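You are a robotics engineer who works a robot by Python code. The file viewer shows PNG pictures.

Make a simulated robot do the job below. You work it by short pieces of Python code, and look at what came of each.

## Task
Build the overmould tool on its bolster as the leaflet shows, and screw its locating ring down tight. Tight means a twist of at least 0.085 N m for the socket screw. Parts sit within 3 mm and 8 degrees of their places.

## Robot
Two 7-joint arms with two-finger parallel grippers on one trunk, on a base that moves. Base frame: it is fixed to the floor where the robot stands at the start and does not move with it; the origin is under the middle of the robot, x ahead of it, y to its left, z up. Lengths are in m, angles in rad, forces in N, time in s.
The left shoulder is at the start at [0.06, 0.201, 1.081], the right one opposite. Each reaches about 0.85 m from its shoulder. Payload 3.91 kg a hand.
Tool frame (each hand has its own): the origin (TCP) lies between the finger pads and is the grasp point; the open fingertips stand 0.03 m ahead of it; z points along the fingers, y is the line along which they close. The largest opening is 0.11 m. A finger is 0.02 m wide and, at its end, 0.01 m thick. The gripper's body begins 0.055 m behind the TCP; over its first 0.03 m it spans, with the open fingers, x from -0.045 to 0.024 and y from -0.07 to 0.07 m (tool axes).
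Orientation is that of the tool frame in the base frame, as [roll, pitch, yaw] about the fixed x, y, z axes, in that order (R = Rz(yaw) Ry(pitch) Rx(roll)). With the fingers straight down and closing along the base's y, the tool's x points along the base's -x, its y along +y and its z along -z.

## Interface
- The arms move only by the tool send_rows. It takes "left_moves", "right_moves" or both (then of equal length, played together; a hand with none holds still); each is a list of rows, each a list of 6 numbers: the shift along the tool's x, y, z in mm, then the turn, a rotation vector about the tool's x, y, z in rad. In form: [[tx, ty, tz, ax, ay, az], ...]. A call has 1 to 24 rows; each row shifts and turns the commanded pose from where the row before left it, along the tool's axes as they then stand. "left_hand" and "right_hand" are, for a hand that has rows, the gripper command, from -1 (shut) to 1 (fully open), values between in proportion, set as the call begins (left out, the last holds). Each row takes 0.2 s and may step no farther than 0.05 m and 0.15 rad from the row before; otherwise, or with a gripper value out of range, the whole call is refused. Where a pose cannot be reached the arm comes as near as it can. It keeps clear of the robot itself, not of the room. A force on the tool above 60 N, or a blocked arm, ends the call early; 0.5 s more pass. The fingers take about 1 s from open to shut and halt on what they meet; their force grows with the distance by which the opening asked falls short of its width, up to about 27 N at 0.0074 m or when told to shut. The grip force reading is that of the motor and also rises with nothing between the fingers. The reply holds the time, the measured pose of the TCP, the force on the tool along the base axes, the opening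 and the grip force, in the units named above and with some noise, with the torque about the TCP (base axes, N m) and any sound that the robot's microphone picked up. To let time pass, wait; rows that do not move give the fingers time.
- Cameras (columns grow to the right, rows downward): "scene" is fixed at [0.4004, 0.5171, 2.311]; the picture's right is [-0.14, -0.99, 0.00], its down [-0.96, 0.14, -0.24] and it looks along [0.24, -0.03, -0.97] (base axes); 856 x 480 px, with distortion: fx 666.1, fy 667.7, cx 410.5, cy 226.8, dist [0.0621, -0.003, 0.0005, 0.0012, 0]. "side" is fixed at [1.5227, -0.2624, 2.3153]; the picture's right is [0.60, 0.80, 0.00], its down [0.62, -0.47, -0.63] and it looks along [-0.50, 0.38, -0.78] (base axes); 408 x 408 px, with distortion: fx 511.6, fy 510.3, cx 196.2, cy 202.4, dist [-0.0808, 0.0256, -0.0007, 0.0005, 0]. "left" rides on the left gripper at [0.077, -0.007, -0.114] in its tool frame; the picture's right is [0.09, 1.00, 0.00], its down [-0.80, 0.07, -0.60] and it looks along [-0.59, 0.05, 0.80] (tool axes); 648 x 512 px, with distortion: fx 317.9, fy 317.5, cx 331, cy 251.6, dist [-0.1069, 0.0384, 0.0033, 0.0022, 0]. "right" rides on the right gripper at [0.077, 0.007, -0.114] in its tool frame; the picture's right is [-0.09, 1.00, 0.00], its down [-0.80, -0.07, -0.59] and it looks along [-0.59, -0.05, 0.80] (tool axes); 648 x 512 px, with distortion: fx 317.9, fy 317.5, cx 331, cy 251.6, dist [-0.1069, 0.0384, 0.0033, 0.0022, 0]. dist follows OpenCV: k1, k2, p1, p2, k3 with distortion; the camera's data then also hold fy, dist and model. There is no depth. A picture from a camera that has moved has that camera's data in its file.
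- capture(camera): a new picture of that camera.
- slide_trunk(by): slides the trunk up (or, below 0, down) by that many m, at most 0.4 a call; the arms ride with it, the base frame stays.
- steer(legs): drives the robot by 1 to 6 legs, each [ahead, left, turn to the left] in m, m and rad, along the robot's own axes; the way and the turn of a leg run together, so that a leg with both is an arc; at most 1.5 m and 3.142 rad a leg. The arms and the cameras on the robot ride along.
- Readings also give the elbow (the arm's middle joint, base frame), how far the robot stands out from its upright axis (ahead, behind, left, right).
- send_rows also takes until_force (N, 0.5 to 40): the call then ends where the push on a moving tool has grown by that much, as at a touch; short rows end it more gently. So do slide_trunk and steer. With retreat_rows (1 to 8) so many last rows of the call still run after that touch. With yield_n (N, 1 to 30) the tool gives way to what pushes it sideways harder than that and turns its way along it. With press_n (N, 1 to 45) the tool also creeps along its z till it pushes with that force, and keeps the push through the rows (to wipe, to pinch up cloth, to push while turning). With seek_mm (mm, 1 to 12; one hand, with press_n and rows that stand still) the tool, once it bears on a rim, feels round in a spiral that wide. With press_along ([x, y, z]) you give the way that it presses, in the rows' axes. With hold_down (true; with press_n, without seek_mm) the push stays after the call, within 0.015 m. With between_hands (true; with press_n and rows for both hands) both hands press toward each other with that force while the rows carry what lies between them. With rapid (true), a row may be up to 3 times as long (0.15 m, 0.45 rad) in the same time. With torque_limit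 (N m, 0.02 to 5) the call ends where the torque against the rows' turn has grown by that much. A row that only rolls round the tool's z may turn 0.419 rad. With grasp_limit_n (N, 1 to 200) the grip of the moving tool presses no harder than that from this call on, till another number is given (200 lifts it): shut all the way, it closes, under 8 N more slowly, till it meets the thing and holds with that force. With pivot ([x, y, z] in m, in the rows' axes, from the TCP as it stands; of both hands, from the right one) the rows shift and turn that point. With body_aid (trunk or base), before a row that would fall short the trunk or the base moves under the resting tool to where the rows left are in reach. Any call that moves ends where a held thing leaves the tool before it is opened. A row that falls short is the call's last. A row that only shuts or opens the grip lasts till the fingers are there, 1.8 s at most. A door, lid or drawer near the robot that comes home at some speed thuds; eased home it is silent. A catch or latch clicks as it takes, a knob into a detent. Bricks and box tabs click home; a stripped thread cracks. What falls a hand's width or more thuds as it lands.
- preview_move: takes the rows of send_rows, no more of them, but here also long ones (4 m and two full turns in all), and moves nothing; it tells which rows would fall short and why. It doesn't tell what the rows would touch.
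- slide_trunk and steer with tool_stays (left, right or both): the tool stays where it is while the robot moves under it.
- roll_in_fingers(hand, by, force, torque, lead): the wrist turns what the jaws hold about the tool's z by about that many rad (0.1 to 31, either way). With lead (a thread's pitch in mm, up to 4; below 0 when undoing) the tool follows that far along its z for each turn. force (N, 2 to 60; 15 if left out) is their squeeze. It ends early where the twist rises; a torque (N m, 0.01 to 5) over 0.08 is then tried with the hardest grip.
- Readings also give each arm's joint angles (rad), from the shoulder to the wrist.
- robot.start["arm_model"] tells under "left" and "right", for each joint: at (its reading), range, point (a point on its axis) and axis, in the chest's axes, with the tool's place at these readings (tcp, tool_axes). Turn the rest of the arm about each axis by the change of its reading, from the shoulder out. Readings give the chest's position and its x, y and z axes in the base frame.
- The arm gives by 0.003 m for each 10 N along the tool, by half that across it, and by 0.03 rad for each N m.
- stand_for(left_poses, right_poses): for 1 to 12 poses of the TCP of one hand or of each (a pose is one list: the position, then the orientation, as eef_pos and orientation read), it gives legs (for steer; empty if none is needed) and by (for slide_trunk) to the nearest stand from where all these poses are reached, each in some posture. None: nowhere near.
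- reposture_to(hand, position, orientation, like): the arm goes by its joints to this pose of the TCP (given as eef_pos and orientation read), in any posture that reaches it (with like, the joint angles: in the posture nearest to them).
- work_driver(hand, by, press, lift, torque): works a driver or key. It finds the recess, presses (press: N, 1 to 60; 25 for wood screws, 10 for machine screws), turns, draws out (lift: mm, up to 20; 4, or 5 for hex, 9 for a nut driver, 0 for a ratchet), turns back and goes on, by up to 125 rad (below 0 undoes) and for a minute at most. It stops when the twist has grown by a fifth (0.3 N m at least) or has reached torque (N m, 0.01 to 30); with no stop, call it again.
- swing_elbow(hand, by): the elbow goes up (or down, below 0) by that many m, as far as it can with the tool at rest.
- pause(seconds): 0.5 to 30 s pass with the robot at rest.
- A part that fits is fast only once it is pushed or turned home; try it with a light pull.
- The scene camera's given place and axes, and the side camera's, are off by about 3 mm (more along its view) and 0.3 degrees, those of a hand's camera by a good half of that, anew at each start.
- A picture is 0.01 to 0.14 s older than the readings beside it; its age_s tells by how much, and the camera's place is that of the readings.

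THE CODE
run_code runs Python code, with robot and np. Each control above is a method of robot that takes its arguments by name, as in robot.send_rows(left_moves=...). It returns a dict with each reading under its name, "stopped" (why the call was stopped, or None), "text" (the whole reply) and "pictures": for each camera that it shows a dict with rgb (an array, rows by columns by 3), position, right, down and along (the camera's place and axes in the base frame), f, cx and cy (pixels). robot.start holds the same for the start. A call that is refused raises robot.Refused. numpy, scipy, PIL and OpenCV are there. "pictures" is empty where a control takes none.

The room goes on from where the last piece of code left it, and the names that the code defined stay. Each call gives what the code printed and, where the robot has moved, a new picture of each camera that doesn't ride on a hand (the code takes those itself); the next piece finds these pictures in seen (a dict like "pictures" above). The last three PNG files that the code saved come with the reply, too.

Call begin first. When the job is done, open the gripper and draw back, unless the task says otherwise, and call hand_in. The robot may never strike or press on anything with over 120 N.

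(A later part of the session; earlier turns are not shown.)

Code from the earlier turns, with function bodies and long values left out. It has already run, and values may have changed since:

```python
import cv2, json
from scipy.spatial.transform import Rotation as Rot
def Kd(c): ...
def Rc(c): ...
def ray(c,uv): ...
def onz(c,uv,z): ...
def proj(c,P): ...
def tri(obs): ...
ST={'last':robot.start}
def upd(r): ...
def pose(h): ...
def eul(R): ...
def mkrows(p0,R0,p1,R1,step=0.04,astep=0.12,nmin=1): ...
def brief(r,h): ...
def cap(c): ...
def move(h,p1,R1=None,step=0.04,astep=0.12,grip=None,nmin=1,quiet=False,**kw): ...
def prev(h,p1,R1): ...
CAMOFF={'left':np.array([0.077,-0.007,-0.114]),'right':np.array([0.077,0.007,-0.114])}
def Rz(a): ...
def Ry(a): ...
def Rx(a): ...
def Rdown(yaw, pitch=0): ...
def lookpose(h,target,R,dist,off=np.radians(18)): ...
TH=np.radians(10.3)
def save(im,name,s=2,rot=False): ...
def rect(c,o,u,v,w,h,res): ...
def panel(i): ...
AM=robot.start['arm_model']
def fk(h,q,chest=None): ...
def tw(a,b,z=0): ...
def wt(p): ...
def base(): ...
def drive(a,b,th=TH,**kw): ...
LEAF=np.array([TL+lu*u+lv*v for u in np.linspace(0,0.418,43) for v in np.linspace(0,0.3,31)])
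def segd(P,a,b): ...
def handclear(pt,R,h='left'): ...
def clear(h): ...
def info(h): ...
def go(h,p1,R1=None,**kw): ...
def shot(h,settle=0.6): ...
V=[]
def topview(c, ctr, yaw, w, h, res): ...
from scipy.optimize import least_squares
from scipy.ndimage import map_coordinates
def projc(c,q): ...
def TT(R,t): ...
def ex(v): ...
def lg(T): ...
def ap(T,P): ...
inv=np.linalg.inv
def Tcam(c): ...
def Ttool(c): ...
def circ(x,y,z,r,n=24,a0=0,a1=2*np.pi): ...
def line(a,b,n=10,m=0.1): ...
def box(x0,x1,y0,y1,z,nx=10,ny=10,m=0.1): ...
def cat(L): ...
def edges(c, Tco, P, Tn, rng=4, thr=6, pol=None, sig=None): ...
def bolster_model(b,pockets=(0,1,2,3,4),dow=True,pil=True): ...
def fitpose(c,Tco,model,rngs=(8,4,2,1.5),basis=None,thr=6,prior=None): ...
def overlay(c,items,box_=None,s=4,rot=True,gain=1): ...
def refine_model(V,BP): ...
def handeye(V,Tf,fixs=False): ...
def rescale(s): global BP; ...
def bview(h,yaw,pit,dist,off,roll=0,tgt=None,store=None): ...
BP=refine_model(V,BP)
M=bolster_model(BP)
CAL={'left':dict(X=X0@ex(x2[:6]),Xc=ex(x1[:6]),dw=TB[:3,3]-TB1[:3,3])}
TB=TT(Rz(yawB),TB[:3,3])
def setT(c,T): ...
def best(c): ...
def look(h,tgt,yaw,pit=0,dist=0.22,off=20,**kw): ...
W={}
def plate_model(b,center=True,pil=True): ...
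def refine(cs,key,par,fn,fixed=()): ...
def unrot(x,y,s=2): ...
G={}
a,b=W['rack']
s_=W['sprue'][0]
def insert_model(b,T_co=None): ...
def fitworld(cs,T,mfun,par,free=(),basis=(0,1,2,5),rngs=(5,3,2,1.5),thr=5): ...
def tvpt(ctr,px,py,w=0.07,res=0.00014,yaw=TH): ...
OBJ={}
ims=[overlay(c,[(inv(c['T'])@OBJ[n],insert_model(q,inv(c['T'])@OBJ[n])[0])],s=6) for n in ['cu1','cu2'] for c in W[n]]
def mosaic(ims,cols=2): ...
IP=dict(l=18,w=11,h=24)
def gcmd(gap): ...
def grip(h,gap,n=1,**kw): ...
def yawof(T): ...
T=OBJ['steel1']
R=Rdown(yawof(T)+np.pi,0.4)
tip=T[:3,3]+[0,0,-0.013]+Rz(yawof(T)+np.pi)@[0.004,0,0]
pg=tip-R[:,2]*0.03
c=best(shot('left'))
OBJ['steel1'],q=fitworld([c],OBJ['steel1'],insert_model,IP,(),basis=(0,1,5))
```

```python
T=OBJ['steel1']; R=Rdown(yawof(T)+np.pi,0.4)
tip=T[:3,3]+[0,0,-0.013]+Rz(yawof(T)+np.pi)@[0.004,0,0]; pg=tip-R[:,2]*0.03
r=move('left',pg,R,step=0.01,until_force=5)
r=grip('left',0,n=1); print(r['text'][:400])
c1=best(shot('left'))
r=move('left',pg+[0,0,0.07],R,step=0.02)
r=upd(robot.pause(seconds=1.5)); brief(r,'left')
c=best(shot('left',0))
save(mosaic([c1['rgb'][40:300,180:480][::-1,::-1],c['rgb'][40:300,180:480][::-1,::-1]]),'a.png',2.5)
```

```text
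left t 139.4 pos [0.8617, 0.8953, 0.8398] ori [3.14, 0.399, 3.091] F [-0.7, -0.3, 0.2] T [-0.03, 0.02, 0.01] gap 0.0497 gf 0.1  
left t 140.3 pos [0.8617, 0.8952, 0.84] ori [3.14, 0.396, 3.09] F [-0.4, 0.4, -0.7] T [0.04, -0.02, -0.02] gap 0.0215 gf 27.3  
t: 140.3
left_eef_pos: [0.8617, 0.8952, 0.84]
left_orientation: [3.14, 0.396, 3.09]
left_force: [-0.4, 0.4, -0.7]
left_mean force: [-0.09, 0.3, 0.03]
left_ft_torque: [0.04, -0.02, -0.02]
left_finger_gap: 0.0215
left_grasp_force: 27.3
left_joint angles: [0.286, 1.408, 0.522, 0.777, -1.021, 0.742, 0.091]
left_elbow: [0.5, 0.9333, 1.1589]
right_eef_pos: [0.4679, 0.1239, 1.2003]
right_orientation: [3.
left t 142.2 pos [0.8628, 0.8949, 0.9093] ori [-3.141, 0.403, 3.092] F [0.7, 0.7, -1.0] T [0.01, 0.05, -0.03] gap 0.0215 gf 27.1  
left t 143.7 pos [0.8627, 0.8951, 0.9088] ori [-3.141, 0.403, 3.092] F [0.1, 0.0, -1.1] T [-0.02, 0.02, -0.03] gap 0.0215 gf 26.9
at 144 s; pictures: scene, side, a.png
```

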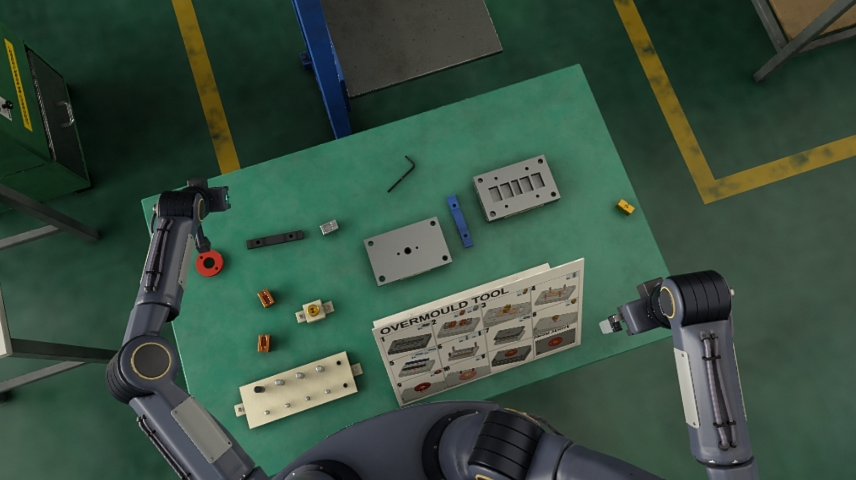

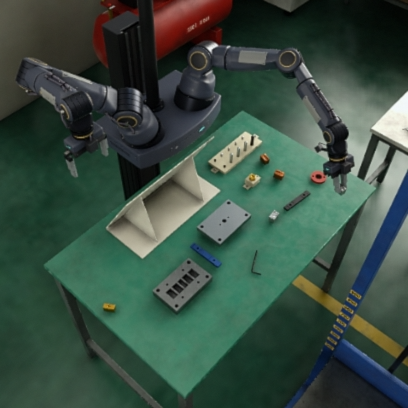

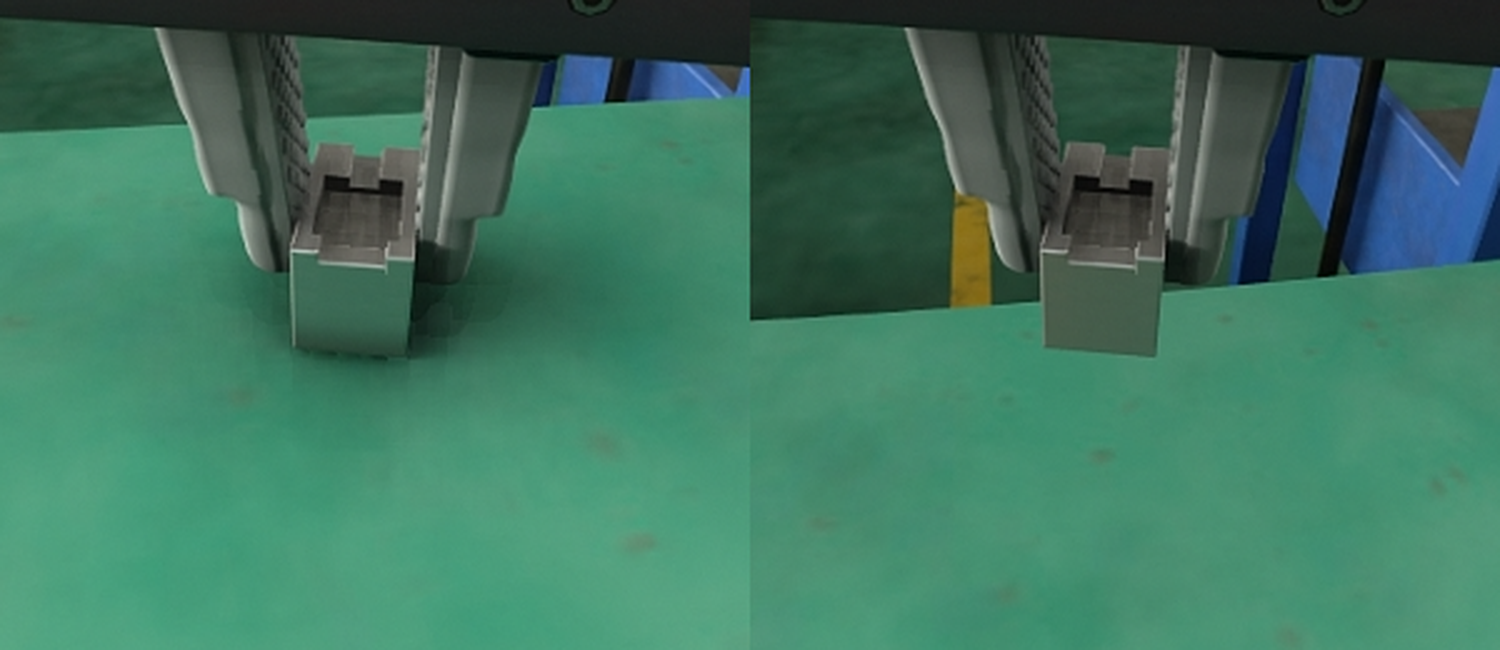

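```python
def mf(r,h): return np.array(r.get(h+'_mean force',r[h+'_force']))
R2=Rdown(TH-np.pi/2,0.4); dR=R2@R.T
dest=tw(0.37,0.73,0.8245); pg2=dest+dR@(pg-OBJ['steel1'][:3,3])
r=go('left',pg2+[0,0,0.08],R2); r=go('left',pg2+[0,0,0.008],R2,step=0.02)
r=move('left',pg2+[0,0,-0.004],R2,step=0.001,until_force=3); print(r['text'][:300])
r=upd(robot.pause(seconds=1)); brief(r,'left'); print(mf(r,'left'),pg2)
r=grip('left',0.05)
r=move('left',pg2+[0,0,0.07],R2,step=0.02); c=best(shot('left'))
OBJ['steel1']=TT(dR@OBJ['steel1'][:3,:3],dest)
OBJ['steel1'],q=fitworld([c],OBJ['steel1'],insert_model,IP,(),basis=(0,1,5)); info('left')
save(c['rgb'],'a.png',2,True)
```

```text
left t 146.6 pos [0.6895, 0.6768, 0.919] ori [3.137, 0.402, 1.748] F [0.3, -0.1, -1.3] T [0.0, 0.03, -0.05] gap 0.0215 gf 27.0  
left t 147.9 pos [0.6887, 0.6771, 0.8454] ori [3.137, 0.402, 1.75] F [-1.0, -0.1, -2.4] T [-0.01, 0.02, -0.01] gap 0.0215 gf 26.7  
left t 150.6 pos [0.6876, 0.6779, 0.8406] ori [-3.136, 0.398, 1.751] F [0.8, -0.9, -0.3] T [0.01, -0.02, 0.01] gap 0.0215 gf 27.1 STOP stopped in row 11 (left hand): the force on the tool changed by as much as was asked; the commanded pose now lies on the row's line, as far along as the tool got
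t: 150.6
left_eef_pos: [0.6876, 0.6779, 0.8406]
left_orientation: [-3.136, 0.398, 1.751]
left_force: [0.8, -0.9, -0.3]
left_ft_torque: [0.01, -0.02, 0.01]
left_finger_gap: 0.0215
left_grasp_force: 27.1
left_joint angles: [0.363, 1.342, 0.754, 1.473, -1.103, 0.784, -0.764]
left_elbow: [0.4839, 0.9593
left t 151.6 pos [0.6876, 0.6779, 0.8406] ori [-3.136, 0.398, 1.751] F [-0.2, 0.7, -1.2] T [0.02, -0.04, -0.01] gap 0.0215 gf 27.4  
[ 0.32 -0.08 -0.52] [0.6886 0.677  0.8391]
left t 152.4 pos [0.6876, 0.6775, 0.841] ori [-3.135, 0.397, 1.752] F [-0.1, 0.0, 0.2] T [-0.03, 0.03, 0.0] gap 0.0501 gf 0.1  
left t 153.8 pos [0.6893, 0.6773, 0.9085] ori [3.139, 0.398, 1.75] F [-0.3, -0.6, -0.5] T [0.03, 0.04, -0.02] gap 0.0501 gf 0.1  
fit [0.6907 0.6714 0.8245 1.7528] yaw(t) 90.1 {} n 70 good 45 med 0.25
left q [0.342, 1.208, 0.819, 1.525, -1.018, 0.86, -0.742] elbow(t) [0.208  1.0571 1.2142] tcp(t) [0.3707 0.738  0.9083] trunk 0.006 clear [0.3   0.183 0.145]
at 154 s; pictures: scene, side, a.png
```

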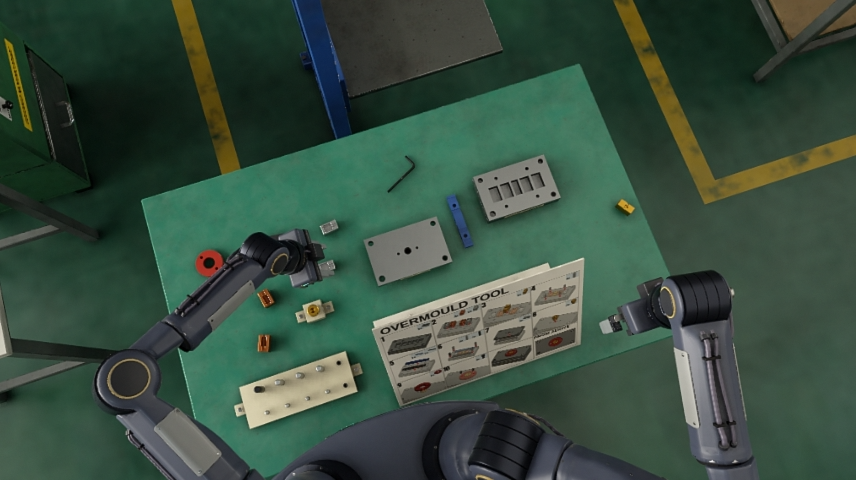

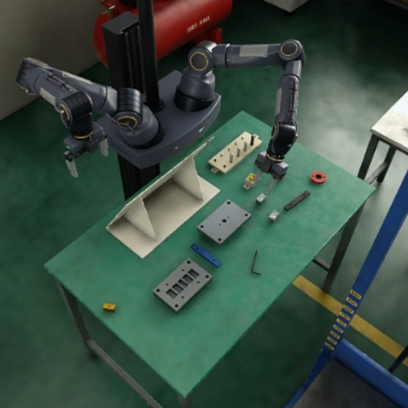

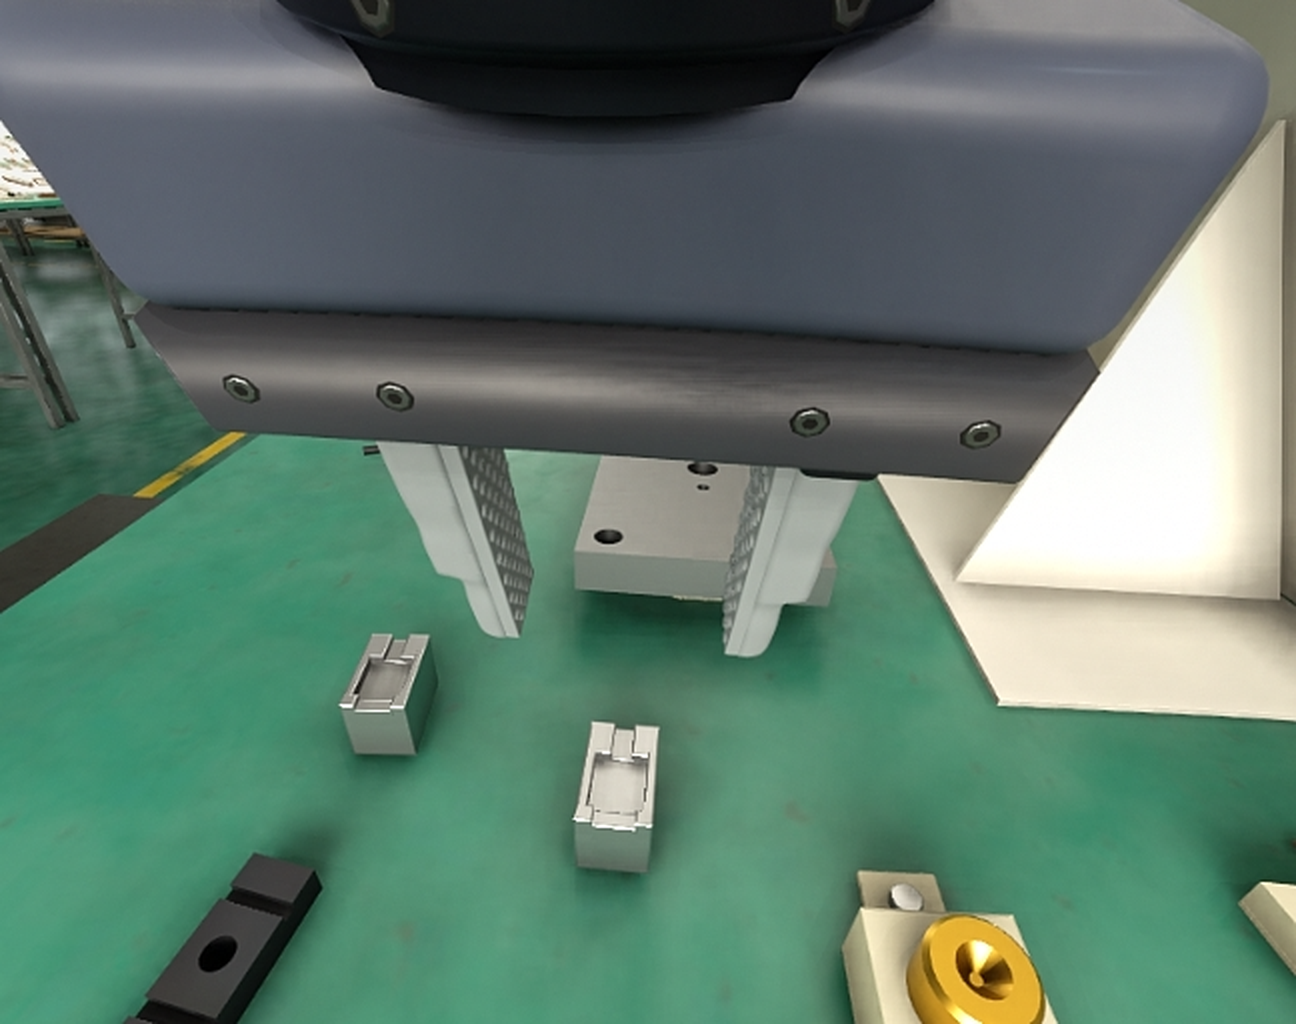

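```python
def rb(x,y,z):
    p0,t0=base(); return p0+Rz(t0)@[x,y,0]+[0,0,z]
r=go('left',tw(0.33,0.85,1.05),Rdown(TH-0.8),grip=1); r=go('left',rb(0.24,0.52,1.17),Rdown(TH)); info('left')
r=drive(-0.15,0.50)
r=go('right',tw(0.30,0.10,1.18),Rdown(TH)); info('right')
r=go('right',tw(0.40,0.25,1.08),Rdown(TH)); info('right')
VR=[]
for a in [(0,0,0.3,22),(0,0,0.23,20),(0.7,0.2,0.25,18),(1.57,0,0.24,20),(1.57,0.4,0.33,15),(0.8,0.35,0.38,15),(0,0.2,0.21,18),(-0.7,0.2,0.3,22)]:
    bview('right',*a,store=VR); print(VR[-1]['q'])
```

```text
left t 156.5 pos [0.6322, 0.7798, 1.049] ori [-3.141, 0.004, 2.526] F [-0.7, 0.7, -0.5] T [-0.05, 0.02, 0.01] gap 0.1101 gf 0.1  
left t 159.8 pos [0.3249, 1.1167, 1.171] ori [3.136, 0.0, -2.962] F [0.6, -0.7, -0.3] T [-0.02, 0.01, 0.01] gap 0.1101 gf 0.1  
left q [1.159, -0.086, 0.253, 1.665, -0.204, 1.283, -0.876] elbow(t) [-0.0994  1.0057  1.4667] tcp(t) [0.0908 1.2354 1.171 ] trunk 0.006 clear [0.313 0.54  0.509]
base [-0.1514  0.5041] hd 0.0012 stop None t 161.8 trunk [-0.583, 0.007]
right t 164.3 pos [0.7351, 0.0397, 1.1788] ori [-3.14, -0.003, -2.962] F [-1.1, 0.3, -0.2] T [0.01, -0.02, -0.02] gap 0.1101 gf 0.0  
right q [-2.086, -0.525, -1.878, 1.379, -0.846, 1.641, 0.141] elbow(t) [-0.0112  0.0585  1.3641] tcp(t) [0.3018 0.1024 1.1788] trunk 0.007 clear [0.216 0.288 0.149]
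right t 165.5 pos [0.768, 0.1173, 1.1308] ori [3.14, 0.005, -2.971] F [0.8, 0.5, 0.4] T [-0.01, 0.0, 0.03] gap 0.1101 gf 0.0  
right q [-2.255, -0.899, -1.627, 1.403, -1.211, 1.792, 0.482] elbow(t) [0.0735 0.0318 1.2668] tcp(t) [0.348  0.1729 1.1308] trunk 0.007 clear [0.188 0.216 0.15 ]
(440, 405, 0.203) [-11.6 -79.7 127.4] q4 1.419 [0.186 0.208 0.148]
[-2.258, -0.922, -1.627, 1.419, -1.229, 1.784, 0.499]
(440, 395, 0.214) [-41.3 -83.7 178.3] q4 1.429 [0.184 0.202 0.144]
[-2.26, -0.937, -1.642, 1.429, -1.239, 1.765, 0.515]
(438, 416, 0.173) [-1.8 -1.   4.6] q4 1.567 [0.147 0.098 0.102]
[-2.248, -1.253, -1.775, 1.567, -1.518, 1.375, -0.065]
(430, 405, 0.187) [-18.9 -18.2  10.8] q4 1.529 [0.12  0.083 0.117]
[-2.258, -1.457, -1.566, 1.529, -1.714, 1.618, -0.241]
(440, 340, 0.226) [-0.8  5.  -5.5] q4 1.157 [0.142 0.158 0.149]
[-2.26, -1.281, -1.6, 1.157, -1.269, 1.637, -1.236]
(440, 367, 0.295) [-0.1  0.2 -0.5] q4 1.688 [0.204 0.175 0.073]
[-1.948, -1.0, -1.566, 1.688, -1.199, 1.335, -0.33]
(418, 409, 0.162) [-5.4 -7.6 10.8] q4 1.613 [0.121 0.063 0.081]
[-2.257, -1.449, -1.672, 1.613, -1.838, 1.525, 0.644]
(421, 416, 0.152) [ 47.7 -41.9 -52.6] q4 1.632 [0.12  0.059 0.075]
[-2.257, -1.468, -1.651, 1.632, -1.864, 1.559, 0.709]
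at 180 s; pictures: scene, side
```

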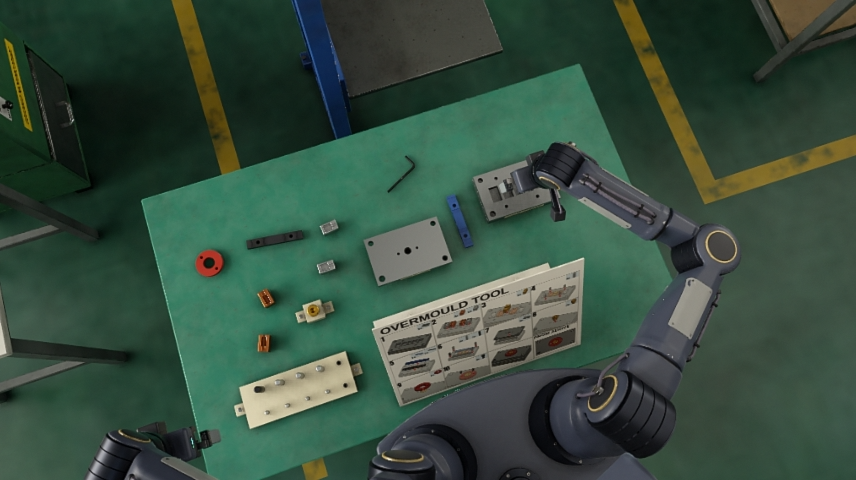

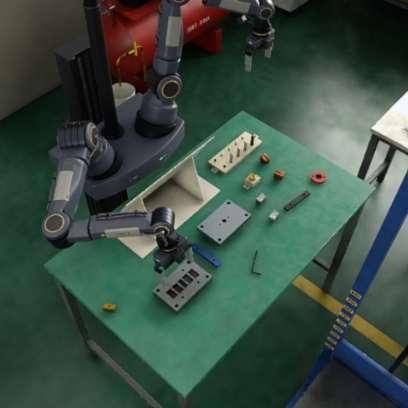

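```python
info('right')
print(robot.preview_move(right_moves=[[0]*6])['text'])
p0,R0=pose('right')
prev('right',p0+[0,0,0.1],R0)
r=upd(robot.send_rows(right_moves=[[0,0,-10,0,0,0]])); print(r['text']); print(pose('right')[0]-p0)
```

```text
right q [-2.257, -1.468, -1.651, 1.632, -1.864, 1.559, 0.709] elbow(t) [0.1258 0.0419 1.0851] tcp(t) [0.3933 0.2492 0.9309] trunk 0.007 clear [0.12  0.059 0.075]
every row is in reach
right hand would fall short: row 1 (row 1: joint 1, 2 at its end (1 is at the shoulder); short by 0.089 m and 0.0 rad; another posture of the arm reaches the last pose; with body_aid the robot looks for a place from which the rows are in reach)
t: 180.5
left_eef_pos: [0.3609, 0.9067, 1.1713]
left_orientation: [3.136, 0.0, -2.964]
left_force: [-0.4, 1.1, 0.1]
left_ft_torque: [-0.01, -0.01, -0.02]
left_finger_gap: 0.1101
left_grasp_force: 0.0
left_joint angles: [1.161, -0.089, 0.253, 1.662, -0.202, 1.288, -0.88]
left_elbow: [0.2163, 0.6441, 1.4648]
right_eef_pos: [0.7964, 0.202, 0.9411]
right_orientation: [3.134, 0.206, -2.951]
right_force: [-0.1, 0.3, 0.5]
right_ft_torque: [0.02, -0.01, -0.05]
right_finger_gap: 0.1101
right_grasp_force: 0.0
right_joint angles: [-2.262, -1.449, -1.623, 1.644, -1.843, 1.588, 0.717]
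right_elbow: [0.5686, -0.0544, 1.0862]
right joints allow a turn about the tool's z of: [2.269, -3.665]
trunk travel left (down, up): [-0.583, 0.007]
robot x, y, heading: [0.2174, 0.3541, 0.181]
stands out: [0.576, 0.287, 0.593, 0.535]
chest position: [0.2184, 0.3494, 1.1361]
chest axes: [[0.9838, 0.1794, -0.0015], [-0.1794, 0.9838, -0.0001], [0.0014, 0.0004, 1.0]]
[-0.0025  0.0015  0.0102]
at 180 s; pictures: scene, side
```

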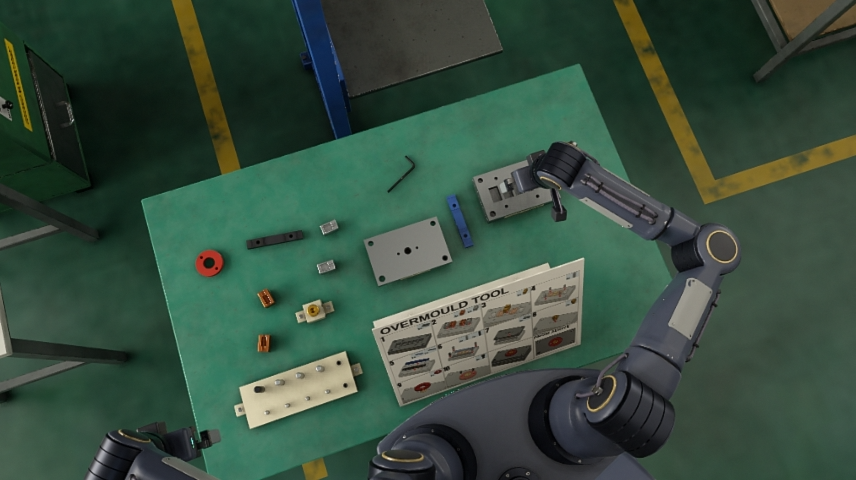

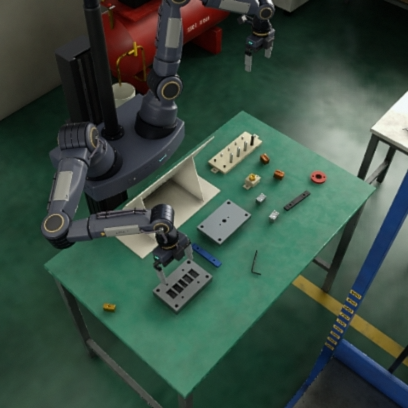

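```python
STD=('t:','left_','right_','trunk travel','robot x','stands out','chest ','left joints allow','right joints allow')
def extra(r):
    L=[l for l in r['text'].split('\n') if not l.startswith(STD)]
    if L: print('  >>',' | '.join(L))
def move(h,p1,R1=None,step=0.04,astep=0.12,grip=None,nmin=1,quiet=False,check=True,**kw):
    p0,R0=pose(h)
    if R1 is None: R1=R0
    rows=mkrows(p0,R0,np.array(p1,float),R1,step,astep,nmin)
    r=None
    for i in range(0,len(rows),24):
        a={h+'_moves':rows[i:i+24]}
        if check:
            t=robot.preview_move(**a)['text']
            if not t.startswith('every row is in reach'): raise Exception('preview: '+t)
        if grip is not None: a[h+'_hand']=grip
        r=upd(robot.send_rows(**a,**kw)); extra(r)
        if r['stopped']: break
    if not quiet or r['stopped']: brief(r,h)
    if not r['stopped'] and not kw.get('press_n') and np.linalg.norm(pose(h)[0]-p1)>0.008: raise Exception('landed off by %s'%(pose(h)[0]-p1))
    return r
for tgt in [tw(0.39,0.15,0.98),tw(0.36,0.05,1.1),tw(0.3,-0.03,1.2)]:
    r=go('right',tgt,Rdown(TH,0.1),step=0.02); info('right')
```

```text
right t 182.1 pos [0.8134, 0.1004, 0.978] ori [-3.138, 0.107, -2.962] F [-0.4, 0.2, 0.5] T [0.01, -0.01, -0.03] gap 0.1101 gf 0.1  
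right q [-2.171, -1.215, -1.702, 1.464, -1.567, 1.545, 0.456] elbow(t) [0.0886 0.0118 1.1604] tcp(t) [0.3897 0.1481 0.978 ] trunk 0.007 clear [0.163 0.139 0.104]
right t 184.2 pos [0.8032, -0.0014, 1.1007] ori [-3.14, 0.101, -2.962] F [-0.3, -1.0, -0.1] T [0.0, -0.02, 0.03] gap 0.1101 gf 0.0  
right q [-2.059, -1.007, -1.534, 1.274, -1.405, 1.733, 0.171] elbow(t) [ 0.0426 -0.0029  1.2252] tcp(t) [0.3614 0.0498 1.1007] trunk 0.007 clear [0.196 0.238 0.195]
right t 186.3 pos [0.7558, -0.0907, 1.1996] ori [-3.14, 0.101, -2.962] F [0.4, -0.2, -0.5] T [-0.01, -0.03, -0.02] gap 0.1101 gf 0.1  
right q [-1.922, -0.73, -1.581, 1.065, -1.152, 1.806, -0.134] elbow(t) [-0.0149  0.0132  1.3014] tcp(t) [ 0.2988 -0.0296  1.1996] trunk 0.007 clear [0.216 0.321 0.25 ]
at 186 s; pictures: scene, side
```

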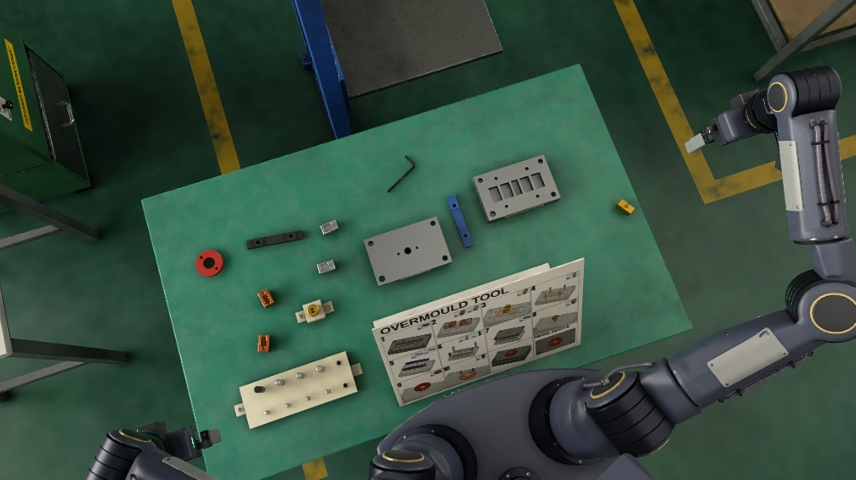

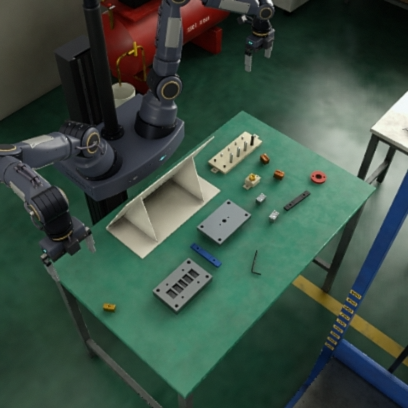

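```python
def ik(h,pt,R,q0,chest=None,wq=0.01,wel=0.0):
    lo,hi=np.array(AM[h]['range']).T; q0=np.clip(np.array(q0,float),lo+1e-3,hi-1e-3)
    def f(q):
        pts,ax,t,Rt=fk(h,q,chest)
        return np.r_[(t-pt)*10,Rot.from_matrix(Rt.T@R).as_rotvec()*3,(q-q0)*wq,wel*(1.6-pts[3,2])]
    s=least_squares(f,q0,bounds=(lo,hi)); pts,ax,t,Rt=fk(h,s.x,chest)
    return s.x,np.linalg.norm(t-pt),pts
rng=np.random.default_rng(0)
tg=tw(0.25,0.05,1.22)
for i in range(8):
    q,e,pts=ik('right',tg,Rdown(TH),[rng.uniform(-1,1),0.5,rng.uniform(-1,1),1.5,0,1.2,0],wel=0.1); print(q,round(e,4),wt(pts[3]))
```

```text
[ 0.0029  0.1779 -0.4459  1.3415 -0.2416  1.4891 -0.4346] 0.0 [-0.0319  0.181   1.4504]
[-0.4711  0.2887 -1.1148  1.3414 -0.0296  1.4666 -0.5995] 0.0 [-0.006   0.2251  1.4574]
[ 0.6997  0.1749  0.4027  1.3418 -0.403   1.5302 -0.3111] 0.0 [-0.0466  0.1455  1.4376]
[ 0.4042  0.1637  0.0428  1.3417 -0.3353  1.5104 -0.3626] 0.0 [-0.041   0.1605  1.4438]
[ 0.5382  0.1663  0.2049  1.3417 -0.365   1.5186 -0.34  ] 0.0 [-0.0436  0.154   1.4413]
[-0.1185  0.1908 -0.5998  1.3415 -0.2064  1.4829 -0.4618] 0.0 [-0.0281  0.1885  1.4524]
[-0.0559  0.1835 -0.5198  1.3415 -0.2253  1.4861 -0.4472] 0.0 [-0.0302  0.1845  1.4514]
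[-0.0162  0.1796 -0.4698  1.3415 -0.2364  1.4881 -0.4386] 0.0 [-0.0314  0.1821  1.4507]
at 186 s; pictures: none, as the robot has not moved
```

```python
def pathclear(h,q1):
    q0=np.array(ST['last'][h+'_joint angles']); out=[]
    for s in np.linspace(0,1,15):
        pts,ax,tcp,R=fk(h,q0+(np.array(q1)-q0)*s)
        out.append([segd(LEAF,pts[1],pts[3])-0.06,segd(LEAF,pts[3],pts[5])-0.055,handclear(tcp,R,h),tcp[2],pts[3,2]])
    return np.min(out,0).round(3)
tg=tw(0.22,-0.02,1.22)
q,e,pts=ik('right',tg,Rdown(TH),[0.5,0.2,-0.2,1.34,-0.35,1.5,-0.35],wel=0.03); print(q,pathclear('right',q))
r=upd(robot.reposture_to(hand='right',position=tg.tolist(),orientation=eul(Rdown(TH)),like=q.tolist())); extra(r); info('right')
r=go('right',tw(0.33,0.15,1.18),Rdown(TH)); info('right')
r=go('right',tw(0.40,0.25,1.05),Rdown(TH)); info('right')
```

```text
[ 0.4598  0.1812 -0.1319  1.2445 -0.2672  1.5194 -0.5994] [0.216 0.321 0.227 1.201 1.302]
right q [0.4, 0.187, -0.216, 1.241, -0.246, 1.513, -0.618] elbow(t) [-0.0344  0.1585  1.4407] tcp(t) [ 0.2211 -0.0207  1.2186] trunk 0.007 clear [0.217 0.357 0.228]
right t 192.8 pos [0.7526, 0.0925, 1.1838] ori [-3.139, 0.001, -2.963] F [0.3, -0.5, -0.4] T [0.03, 0.0, -0.02] gap 0.1101 gf 0.1  
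right q [0.119, 0.337, -0.005, 1.344, -0.353, 1.424, -0.075] elbow(t) [0.0178 0.1791 1.4315] tcp(t) [0.3284 0.1512 1.1838] trunk 0.007 clear [0.217 0.289 0.153]
right t 194.3 pos [0.805, 0.2042, 1.0485] ori [3.138, -0.003, -2.955] F [0.1, -1.3, 0.1] T [-0.04, 0.0, -0.01] gap 0.1101 gf 0.0  
right q [0.01, 0.675, 0.0, 1.358, -0.384, 1.134, 0.152] elbow(t) [0.1203 0.2063 1.3874] tcp(t) [0.4    0.2517 1.0485] trunk 0.007 clear [0.196 0.199 0.121]
at 194 s; pictures: scene, side
```

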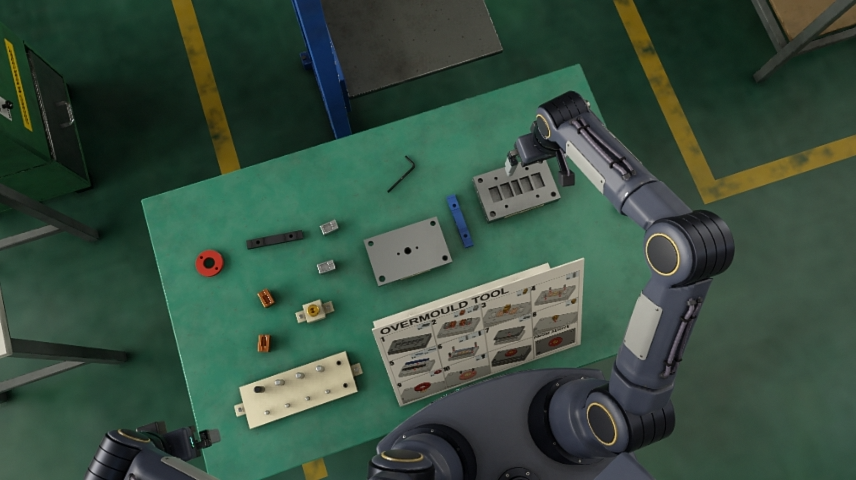

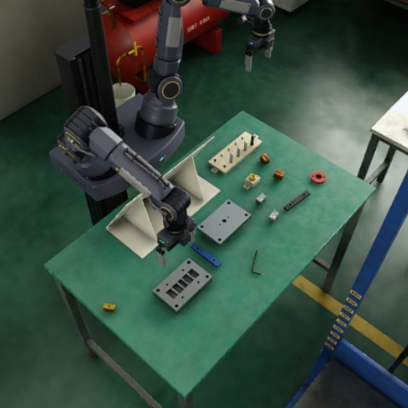

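```python
for a in [(0,0,0.22,20),(-0.8,0.2,0.25,18),(-1.57,0,0.22,20),(-1.57,0.3,0.32,15),(-2.3,0.1,0.28,24),(-1.57,0.0,0.3,28),(-0.8,0.2,0.33,10),(0.8,0.1,0.22,22),(1.57,0.2,0.22,18),(2.3,0.1,0.3,22),(1.2,0.0,0.27,12),(0,0,0.3,22)]:
    bview('right',*a,store=VR); print(VR[-1]['q'])
c=VR[10]; save(overlay(c,[(c['Tcb'],M[0])]),'a.png',1); save(VR[8]['rgb'],'b.png',2,True)
```

```text
(406, 402, 0.158) [ 0.  -0.8 -1. ] q4 1.365 [0.156 0.131 0.11 ]
[0.07, 0.911, -0.04, 1.365, -0.412, 0.873, 0.176]
(427, 402, 0.173) [ 1.4 -0.1  0.8] q4 1.613 [0.186 0.123 0.098]
[-0.278, 0.819, -0.374, 1.613, -0.391, 0.641, 1.115]
(421, 420, 0.151) [-1.   1.9  0. ] q4 1.41 [0.163 0.133 0.133]
[-0.162, 0.932, -0.4, 1.41, -0.042, 0.812, 1.52]
(435, 399, 0.252) [-0.6 -0.8  1.2] q4 1.368 [0.189 0.177 0.113]
[-0.56, 0.925, -0.599, 1.368, -0.202, 1.049, 1.829]
(421, 393, 0.225) [ 0.8 -0.3 -1.4] q4 1.152 [0.154 0.164 0.173]
[-0.361, 1.063, -0.616, 1.152, 0.119, 1.105, 2.26]
(433, 404, 0.248) [-0.5  0.2  0.5] q4 1.407 [0.182 0.163 0.115]
[-0.347, 0.876, -0.44, 1.407, -0.021, 0.927, 1.642]
(400, 390, 0.189) [-0.7 -1.  -0.6] q4 1.557 [0.208 0.181 0.111]
[-0.332, 0.651, -0.367, 1.557, -0.365, 0.871, 1.045]
(412, 402, 0.161) [ 2.3 -0.  -0.5] q4 1.447 [0.16  0.12  0.129]
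[0.227, 0.871, 0.134, 1.447, -0.534, 0.782, -0.588]
(407, 346, 0.161) [-1.3  0.2  0.1] q4 1.316 [0.148 0.129 0.144]
[0.394, 0.942, 0.393, 1.316, -0.572, 0.977, -1.393]
(440, 389, 0.201) [ 1.1 -1.7  0.6] q4 1.04 [0.14  0.159 0.191]
[0.342, 0.974, 0.49, 1.04, -0.702, 1.325, -2.103]
(393, 372, 0.135) [-1.7  1.9  1. ] q4 1.309 [0.162 0.158 0.139]
[0.159, 0.862, 0.265, 1.309, -0.632, 1.082, -0.848]
(440, 428, 0.174) [ 1.2 -1.6 -0.3] q4 1.515 [0.192 0.157 0.075]
[0.042, 0.696, -0.005, 1.515, -0.431, 0.956, 0.208]
at 225 s; pictures: scene, side, a.png, b.png
```

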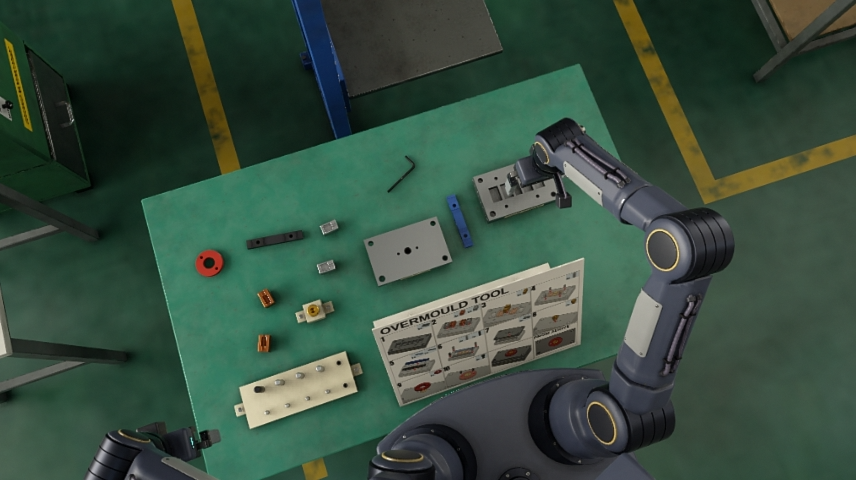

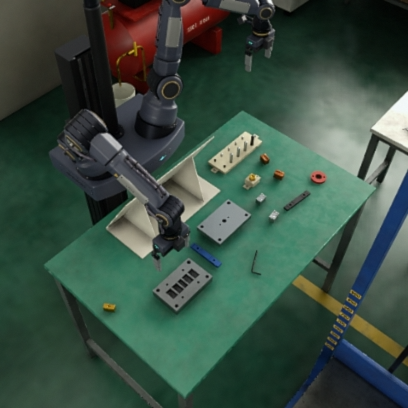

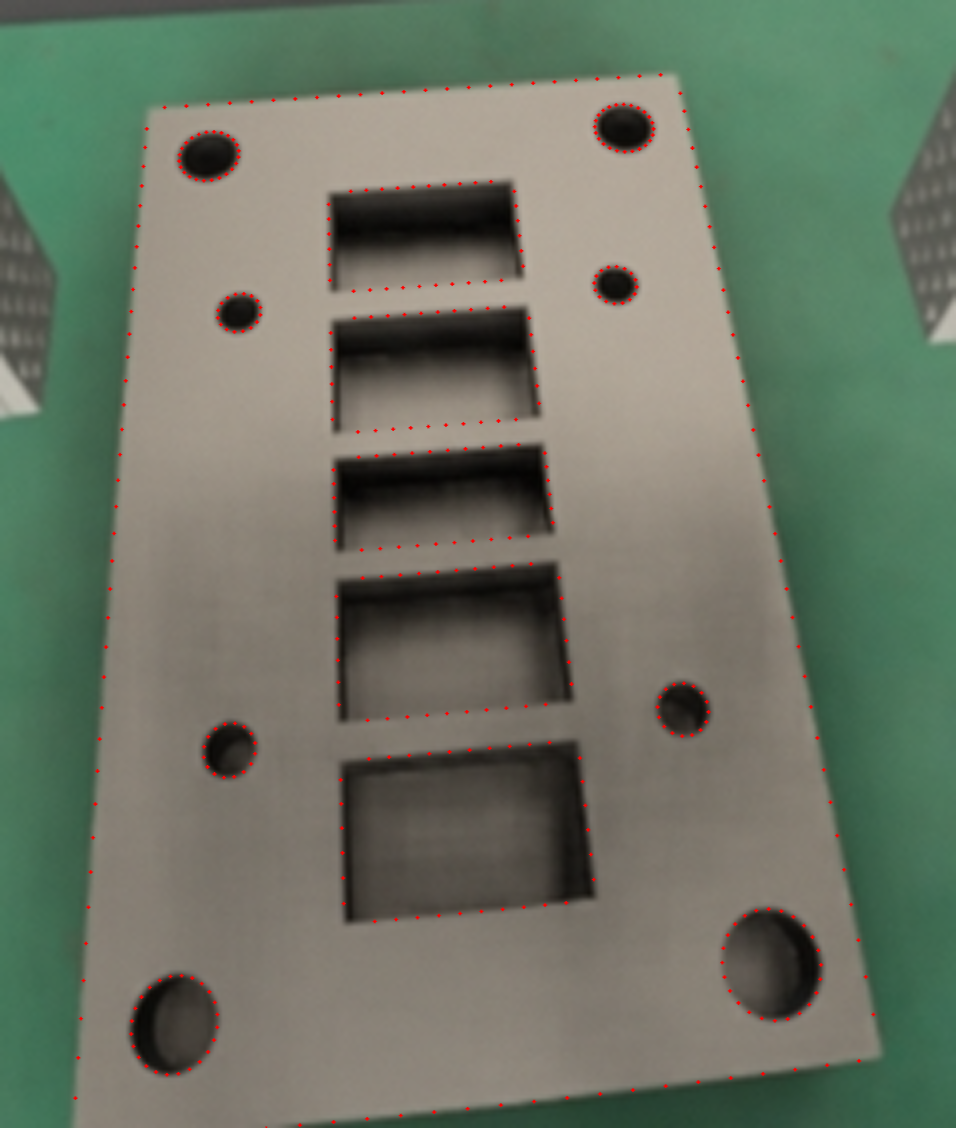

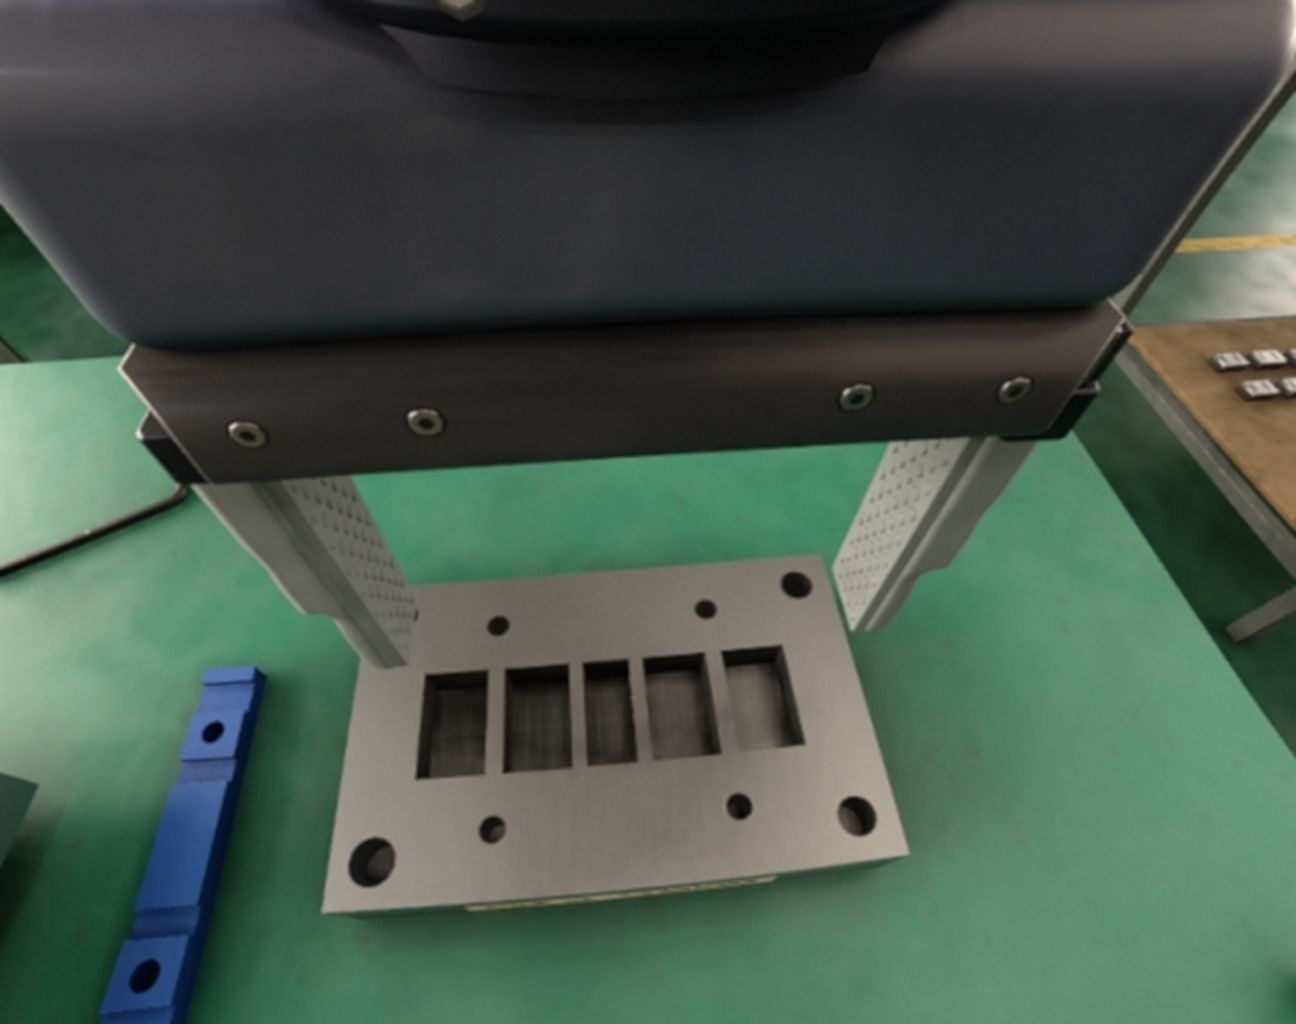

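```python
GAM={'left':1.0,'right':1.0}
def edges(c,Tco,P,Tn,rng=4,thr=6,pol=None,sig=None):
    gm=GAM.get(c.get('h'),1.0)
    if c.get('_g')!=gm:
        c['_f']=cv2.GaussianBlur(((c['rgb'].astype(np.float32)/255)**gm).astype(np.float32),(0,0),0.5); c['_g']=gm
    q=ap(Tco,P); u=projc(c,q); t=projc(c,ap(Tco,P+Tn*1e-4))-u; t/=np.linalg.norm(t,axis=1,keepdims=True)
    n=np.c_[-t[:,1],t[:,0]]
    s=np.arange(-rng-1,rng+1.01,0.25)
    prof=0
    for o in (-0.8,0,0.8):
        xy=u[:,None,:]+s[None,:,None]*n[:,None,:]+o*t[:,None,:]
        prof=prof+np.stack([map_coordinates(c['_f'][...,k],[xy[...,1],xy[...,0]],order=3,mode='nearest',prefilter=False) for k in range(3)],-1)/3
    g=(prof[:,4:]-prof[:,:-4]); ss=s[2:-2]
    G=np.linalg.norm(g,axis=-1)/np.sqrt(3)
    pg=255*np.maximum(prof,1e-6)**(1/gm); Gg=np.linalg.norm(pg[:,4:]-pg[:,:-4],axis=-1)/np.sqrt(3)
    if pol is not None:
        pl=np.asarray(pol)*np.ones(len(P)); G=np.where((pl[:,None]==0)|(np.sign(g.sum(-1))==pl[:,None]),G,0)
    ispk=np.zeros_like(G,bool); ispk[:,1:-1]=(G[:,1:-1]>=G[:,:-2])&(G[:,1:-1]>G[:,2:])
    W_=Gg*ispk*np.exp(-0.5*(ss/(sig or rng))**2)
    i=np.clip(W_.argmax(1),1,G.shape[1]-2); k=np.arange(len(P))
    a,b,d=G[k,i-1],G[k,i],G[k,i+1]; off=np.clip(0.5*(a-d)/np.minimum(a-2*b+d,-1e-9),-1,1)*0.25
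    e=u+(ss[i]+off)[:,None]*n
    H,Wd=c['rgb'].shape[:2]
    ok=(Gg[k,i]>thr)&(W_[k,i]>0)&(u[:,0]>4)&(u[:,0]<Wd-5)&(u[:,1]>4)&(u[:,1]<H-5)&(q[:,2]>0.02)
    return e,n,ok
BP={k:float(v) for k,v in BP.items()}; BP['py']=74.0
for gm in (1.0,1.6,2.2):
    GAM['left']=GAM['right']=gm
    for nm,vs in (('L',V[1:8]),('R',VR[8:15])):
        print(gm,nm,end=' '); refine(vs,'Tcb',BP,bolster_model,('py',))
```

```text
1.0 L 0.05860197606847128 {'hx': 55.03, 'hy': 87.03, 'px': 42.0, 'py': 74.0, 'pr': 6.03, 'pr2': 7.07, 'dx': 35.0, 'dy': 37.99, 'dr': 4.01, 'kx': 18.18, 'k1': 51.99, 'k2': 24.0, 'w1': 11.18, 'w0': 8.17}
1.0 R 0.10035045196143287 {'hx': 55.11, 'hy': 87.13, 'px': 41.98, 'py': 74.0, 'pr': 5.73, 'pr2': 6.92, 'dx': 35.01, 'dy': 37.98, 'dr': 3.71, 'kx': 17.99, 'k1': 52.01, 'k2': 24.0, 'w1': 11.04, 'w0': 7.97}
1.6 L 0.05577271741738876 {'hx': 55.0, 'hy': 87.0, 'px': 42.0, 'py': 74.0, 'pr': 6.1, 'pr2': 7.12, 'dx': 35.0, 'dy': 38.0, 'dr': 4.09, 'kx': 18.25, 'k1': 52.0, 'k2': 24.0, 'w1': 11.23, 'w0': 8.22}
1.6 R 0.06387890575356746 {'hx': 55.04, 'hy': 87.09, 'px': 42.01, 'py': 74.0, 'pr': 5.96, 'pr2': 7.06, 'dx': 35.02, 'dy': 38.01, 'dr': 3.96, 'kx': 18.17, 'k1': 52.03, 'k2': 24.01, 'w1': 11.16, 'w0': 8.12}
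2.2 L 0.05831709475978007 {'hx': 54.96, 'hy': 86.97, 'px': 42.0, 'py': 74.0, 'pr': 6.16, 'pr2': 7.16, 'dx': 35.0, 'dy': 38.0, 'dr': 4.15, 'kx': 18.3, 'k1': 52.0, 'k2': 24.01, 'w1': 11.27, 'w0': 8.26}
2.2 R 0.054617524991373914 {'hx': 54.96, 'hy': 87.02, 'px': 42.01, 'py': 74.0, 'pr': 6.11, 'pr2': 7.16, 'dx': 35.02, 'dy': 38.01, 'dr': 4.11, 'kx': 18.29, 'k1': 52.03, 'k2': 24.02, 'w1': 11.25, 'w0': 8.22}
at 225 s; pictures: none, as the robot has not moved
```

```python
GAM.update(left=1.9,right=2.15)
BP=dict(hx=55,hy=87,px=42,py=74,pr=6.14,pr2=7.15,dx=35,dy=38,dr=4.13,kx=18.29,k1=52,k2=24,w1=11.26,w0=8.24); M=bolster_model(BP)
for c in VR: c['Tcb'],st=fitpose(c,c['Tcb'],M,rngs=(2,1.5))
X0R=TT(Rot.from_matrix(np.array([[-0.0883,-0.8012,-0.5918],[0.9961,-0.0713,-0.0522],[0.0,-0.594,0.8045]])).as_matrix(),CAMOFF['right'])
x1=handeye(VR,Tcam,True); x2=handeye(VR,lambda c:Ttool(c)@X0R,True)
TB1=TB@ex(x1[6:12]); TBR=TB@ex(x2[6:12])
CAL['right']=dict(X=X0R@ex(x2[:6]),Xc=ex(x1[:6]),dw=TBR[:3,3]-TB1[:3,3]); print(CAL['right'])
TBR=TT(Rz((yawof(TBR)+yawof(TB1))/2),TBR[:3,3]); TBL=TB.copy(); print(lg(TBR),lg(TBL))
```

```text
X [-0.0009 -0.0003  0.0006 -0.0021  0.0034 -0.005 ] scale -3.321688481718504e-08 TB [0.8126 0.2155 0.828  0.0003 0.0013 0.1849]
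[[ 0.85  0.   -0.31  0.14  0.7  -0.02]
 [ 1.95  1.13  0.14  0.22  0.08  0.15]
 [ 0.01 -0.55 -0.6  -0.26 -0.13  0.14]
 [-0.99  0.21 -0.69 -0.03 -0.31 -0.21]
 [ 0.36 -0.06  0.26 -0.09 -0.41 -0.1 ]
 [ 0.18  0.97  0.6  -0.13 -0.16 -0.01]
 [-0.18 -0.24  0.53  0.02  0.14  0.01]
 [-0.7  -0.38  0.91  0.15  0.28 -0.08]
 [-0.95 -0.05  0.07  0.09  0.36  0.2 ]
 [-1.12  0.54  0.47  0.04  0.29 -0.04]
 [ 0.01  0.31 -0.3  -0.09 -0.45 -0.06]
 [-0.   -0.22 -0.98  0.22  0.2  -0.06]
 [-0.02  0.12 -0.29  0.13 -0.55  0.01]
 [-0.03 -0.13  0.79  0.12 -0.17  0.12]
 [-0.23 -1.1   0.34 -0.32  0.35 -0.14]
 [ 0.08  0.41  0.38  0.15 -0.01  0.22]
 [-0.07  0.69 -0.9  -0.05 -0.14 -0.07]
 [ 0.36 -0.47 -0.27 -0.01 -0.41 -0.08]
 [-0.18 -1.51 -0.34 -0.36  0.14  0.01]
 [ 0.7   0.31  0.19  0.06  0.2   0.02]]
X [-0.001   0.0023 -0.0025 -0.0034  0.002  -0.003 ] scale -3.029906702662078e-08 TB [0.8126 0.2152 0.8318 0.0007 0.0011 0.1819]
[[-0.25  0.29 -0.56 -0.15  0.66  0.2 ]
 [ 1.03  0.38 -0.86  0.46  0.52  0.38]
 [-0.11 -0.3   1.11  0.22 -0.33  0.13]
 [-0.81 -0.26  1.56  0.29 -0.21  0.06]
 [ 0.39 -0.26  0.29 -0.37 -0.24  0.42]
 [ 0.44  0.54  0.33  0.08 -0.39  0.13]
 [-0.18  0.27 -0.22 -0.01  0.13  0.02]
 [-0.98 -0.27 -0.16  0.16  0.15 -0.07]
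 [ 0.03  0.1   0.23  0.14  0.25 -0.02]
 [-0.06 -0.68  0.42 -0.39  0.52  0.28]
 [ 0.13  0.66 -0.48 -0.58 -0.28 -0.13]
 [ 0.55 -0.11 -0.44 -0.08 -0.25 -0.44]
 [ 0.65 -0.55 -0.82 -0.27 -0.38  0.29]
 [-0.36  0.58  0.55  0.16 -0.17 -0.29]
 [-0.8  -0.42 -0.71 -0.09  0.13  0.11]
 [ 0.69  0.28 -0.18  0.34 -0.06 -0.11]
 [-0.2   0.47 -0.43  0.22 -0.06 -0.54]
 [ 0.   -0.21  0.37  0.08 -0.36 -0.01]
 [-0.32  0.55  0.16 -0.1   0.18 -0.25]
 [ 0.16 -1.05 -0.16 -0.12  0.19 -0.16]]
{'X': array([[-0.0848, -0.7995, -0.5946,  0.0767],
       [ 0.9964, -0.068 , -0.0506,  0.006 ],
       [-0.    , -0.5968,  0.8024, -0.1174],
       [ 0.    ,  0.    ,  0.    ,  1.    ]]), 'Xc': array([[ 1.    ,  0.005 ,  0.0034, -0.0009],
       [-0.005 ,  1.    ,  0.0021, -0.0003],
       [-0.0034, -0.0021,  1.    ,  0.0006],
       [ 0.    ,  0.    ,  0.    ,  1.    ]]), 'dw': array([ 0.    , -0.0002,  0.0038])}
[0.8126 0.2152 0.8318 0.     0.     0.1834] [0.8131 0.2151 0.8296 0.     0.     0.1839]
at 225 s; pictures: none, as the robot has not moved
```

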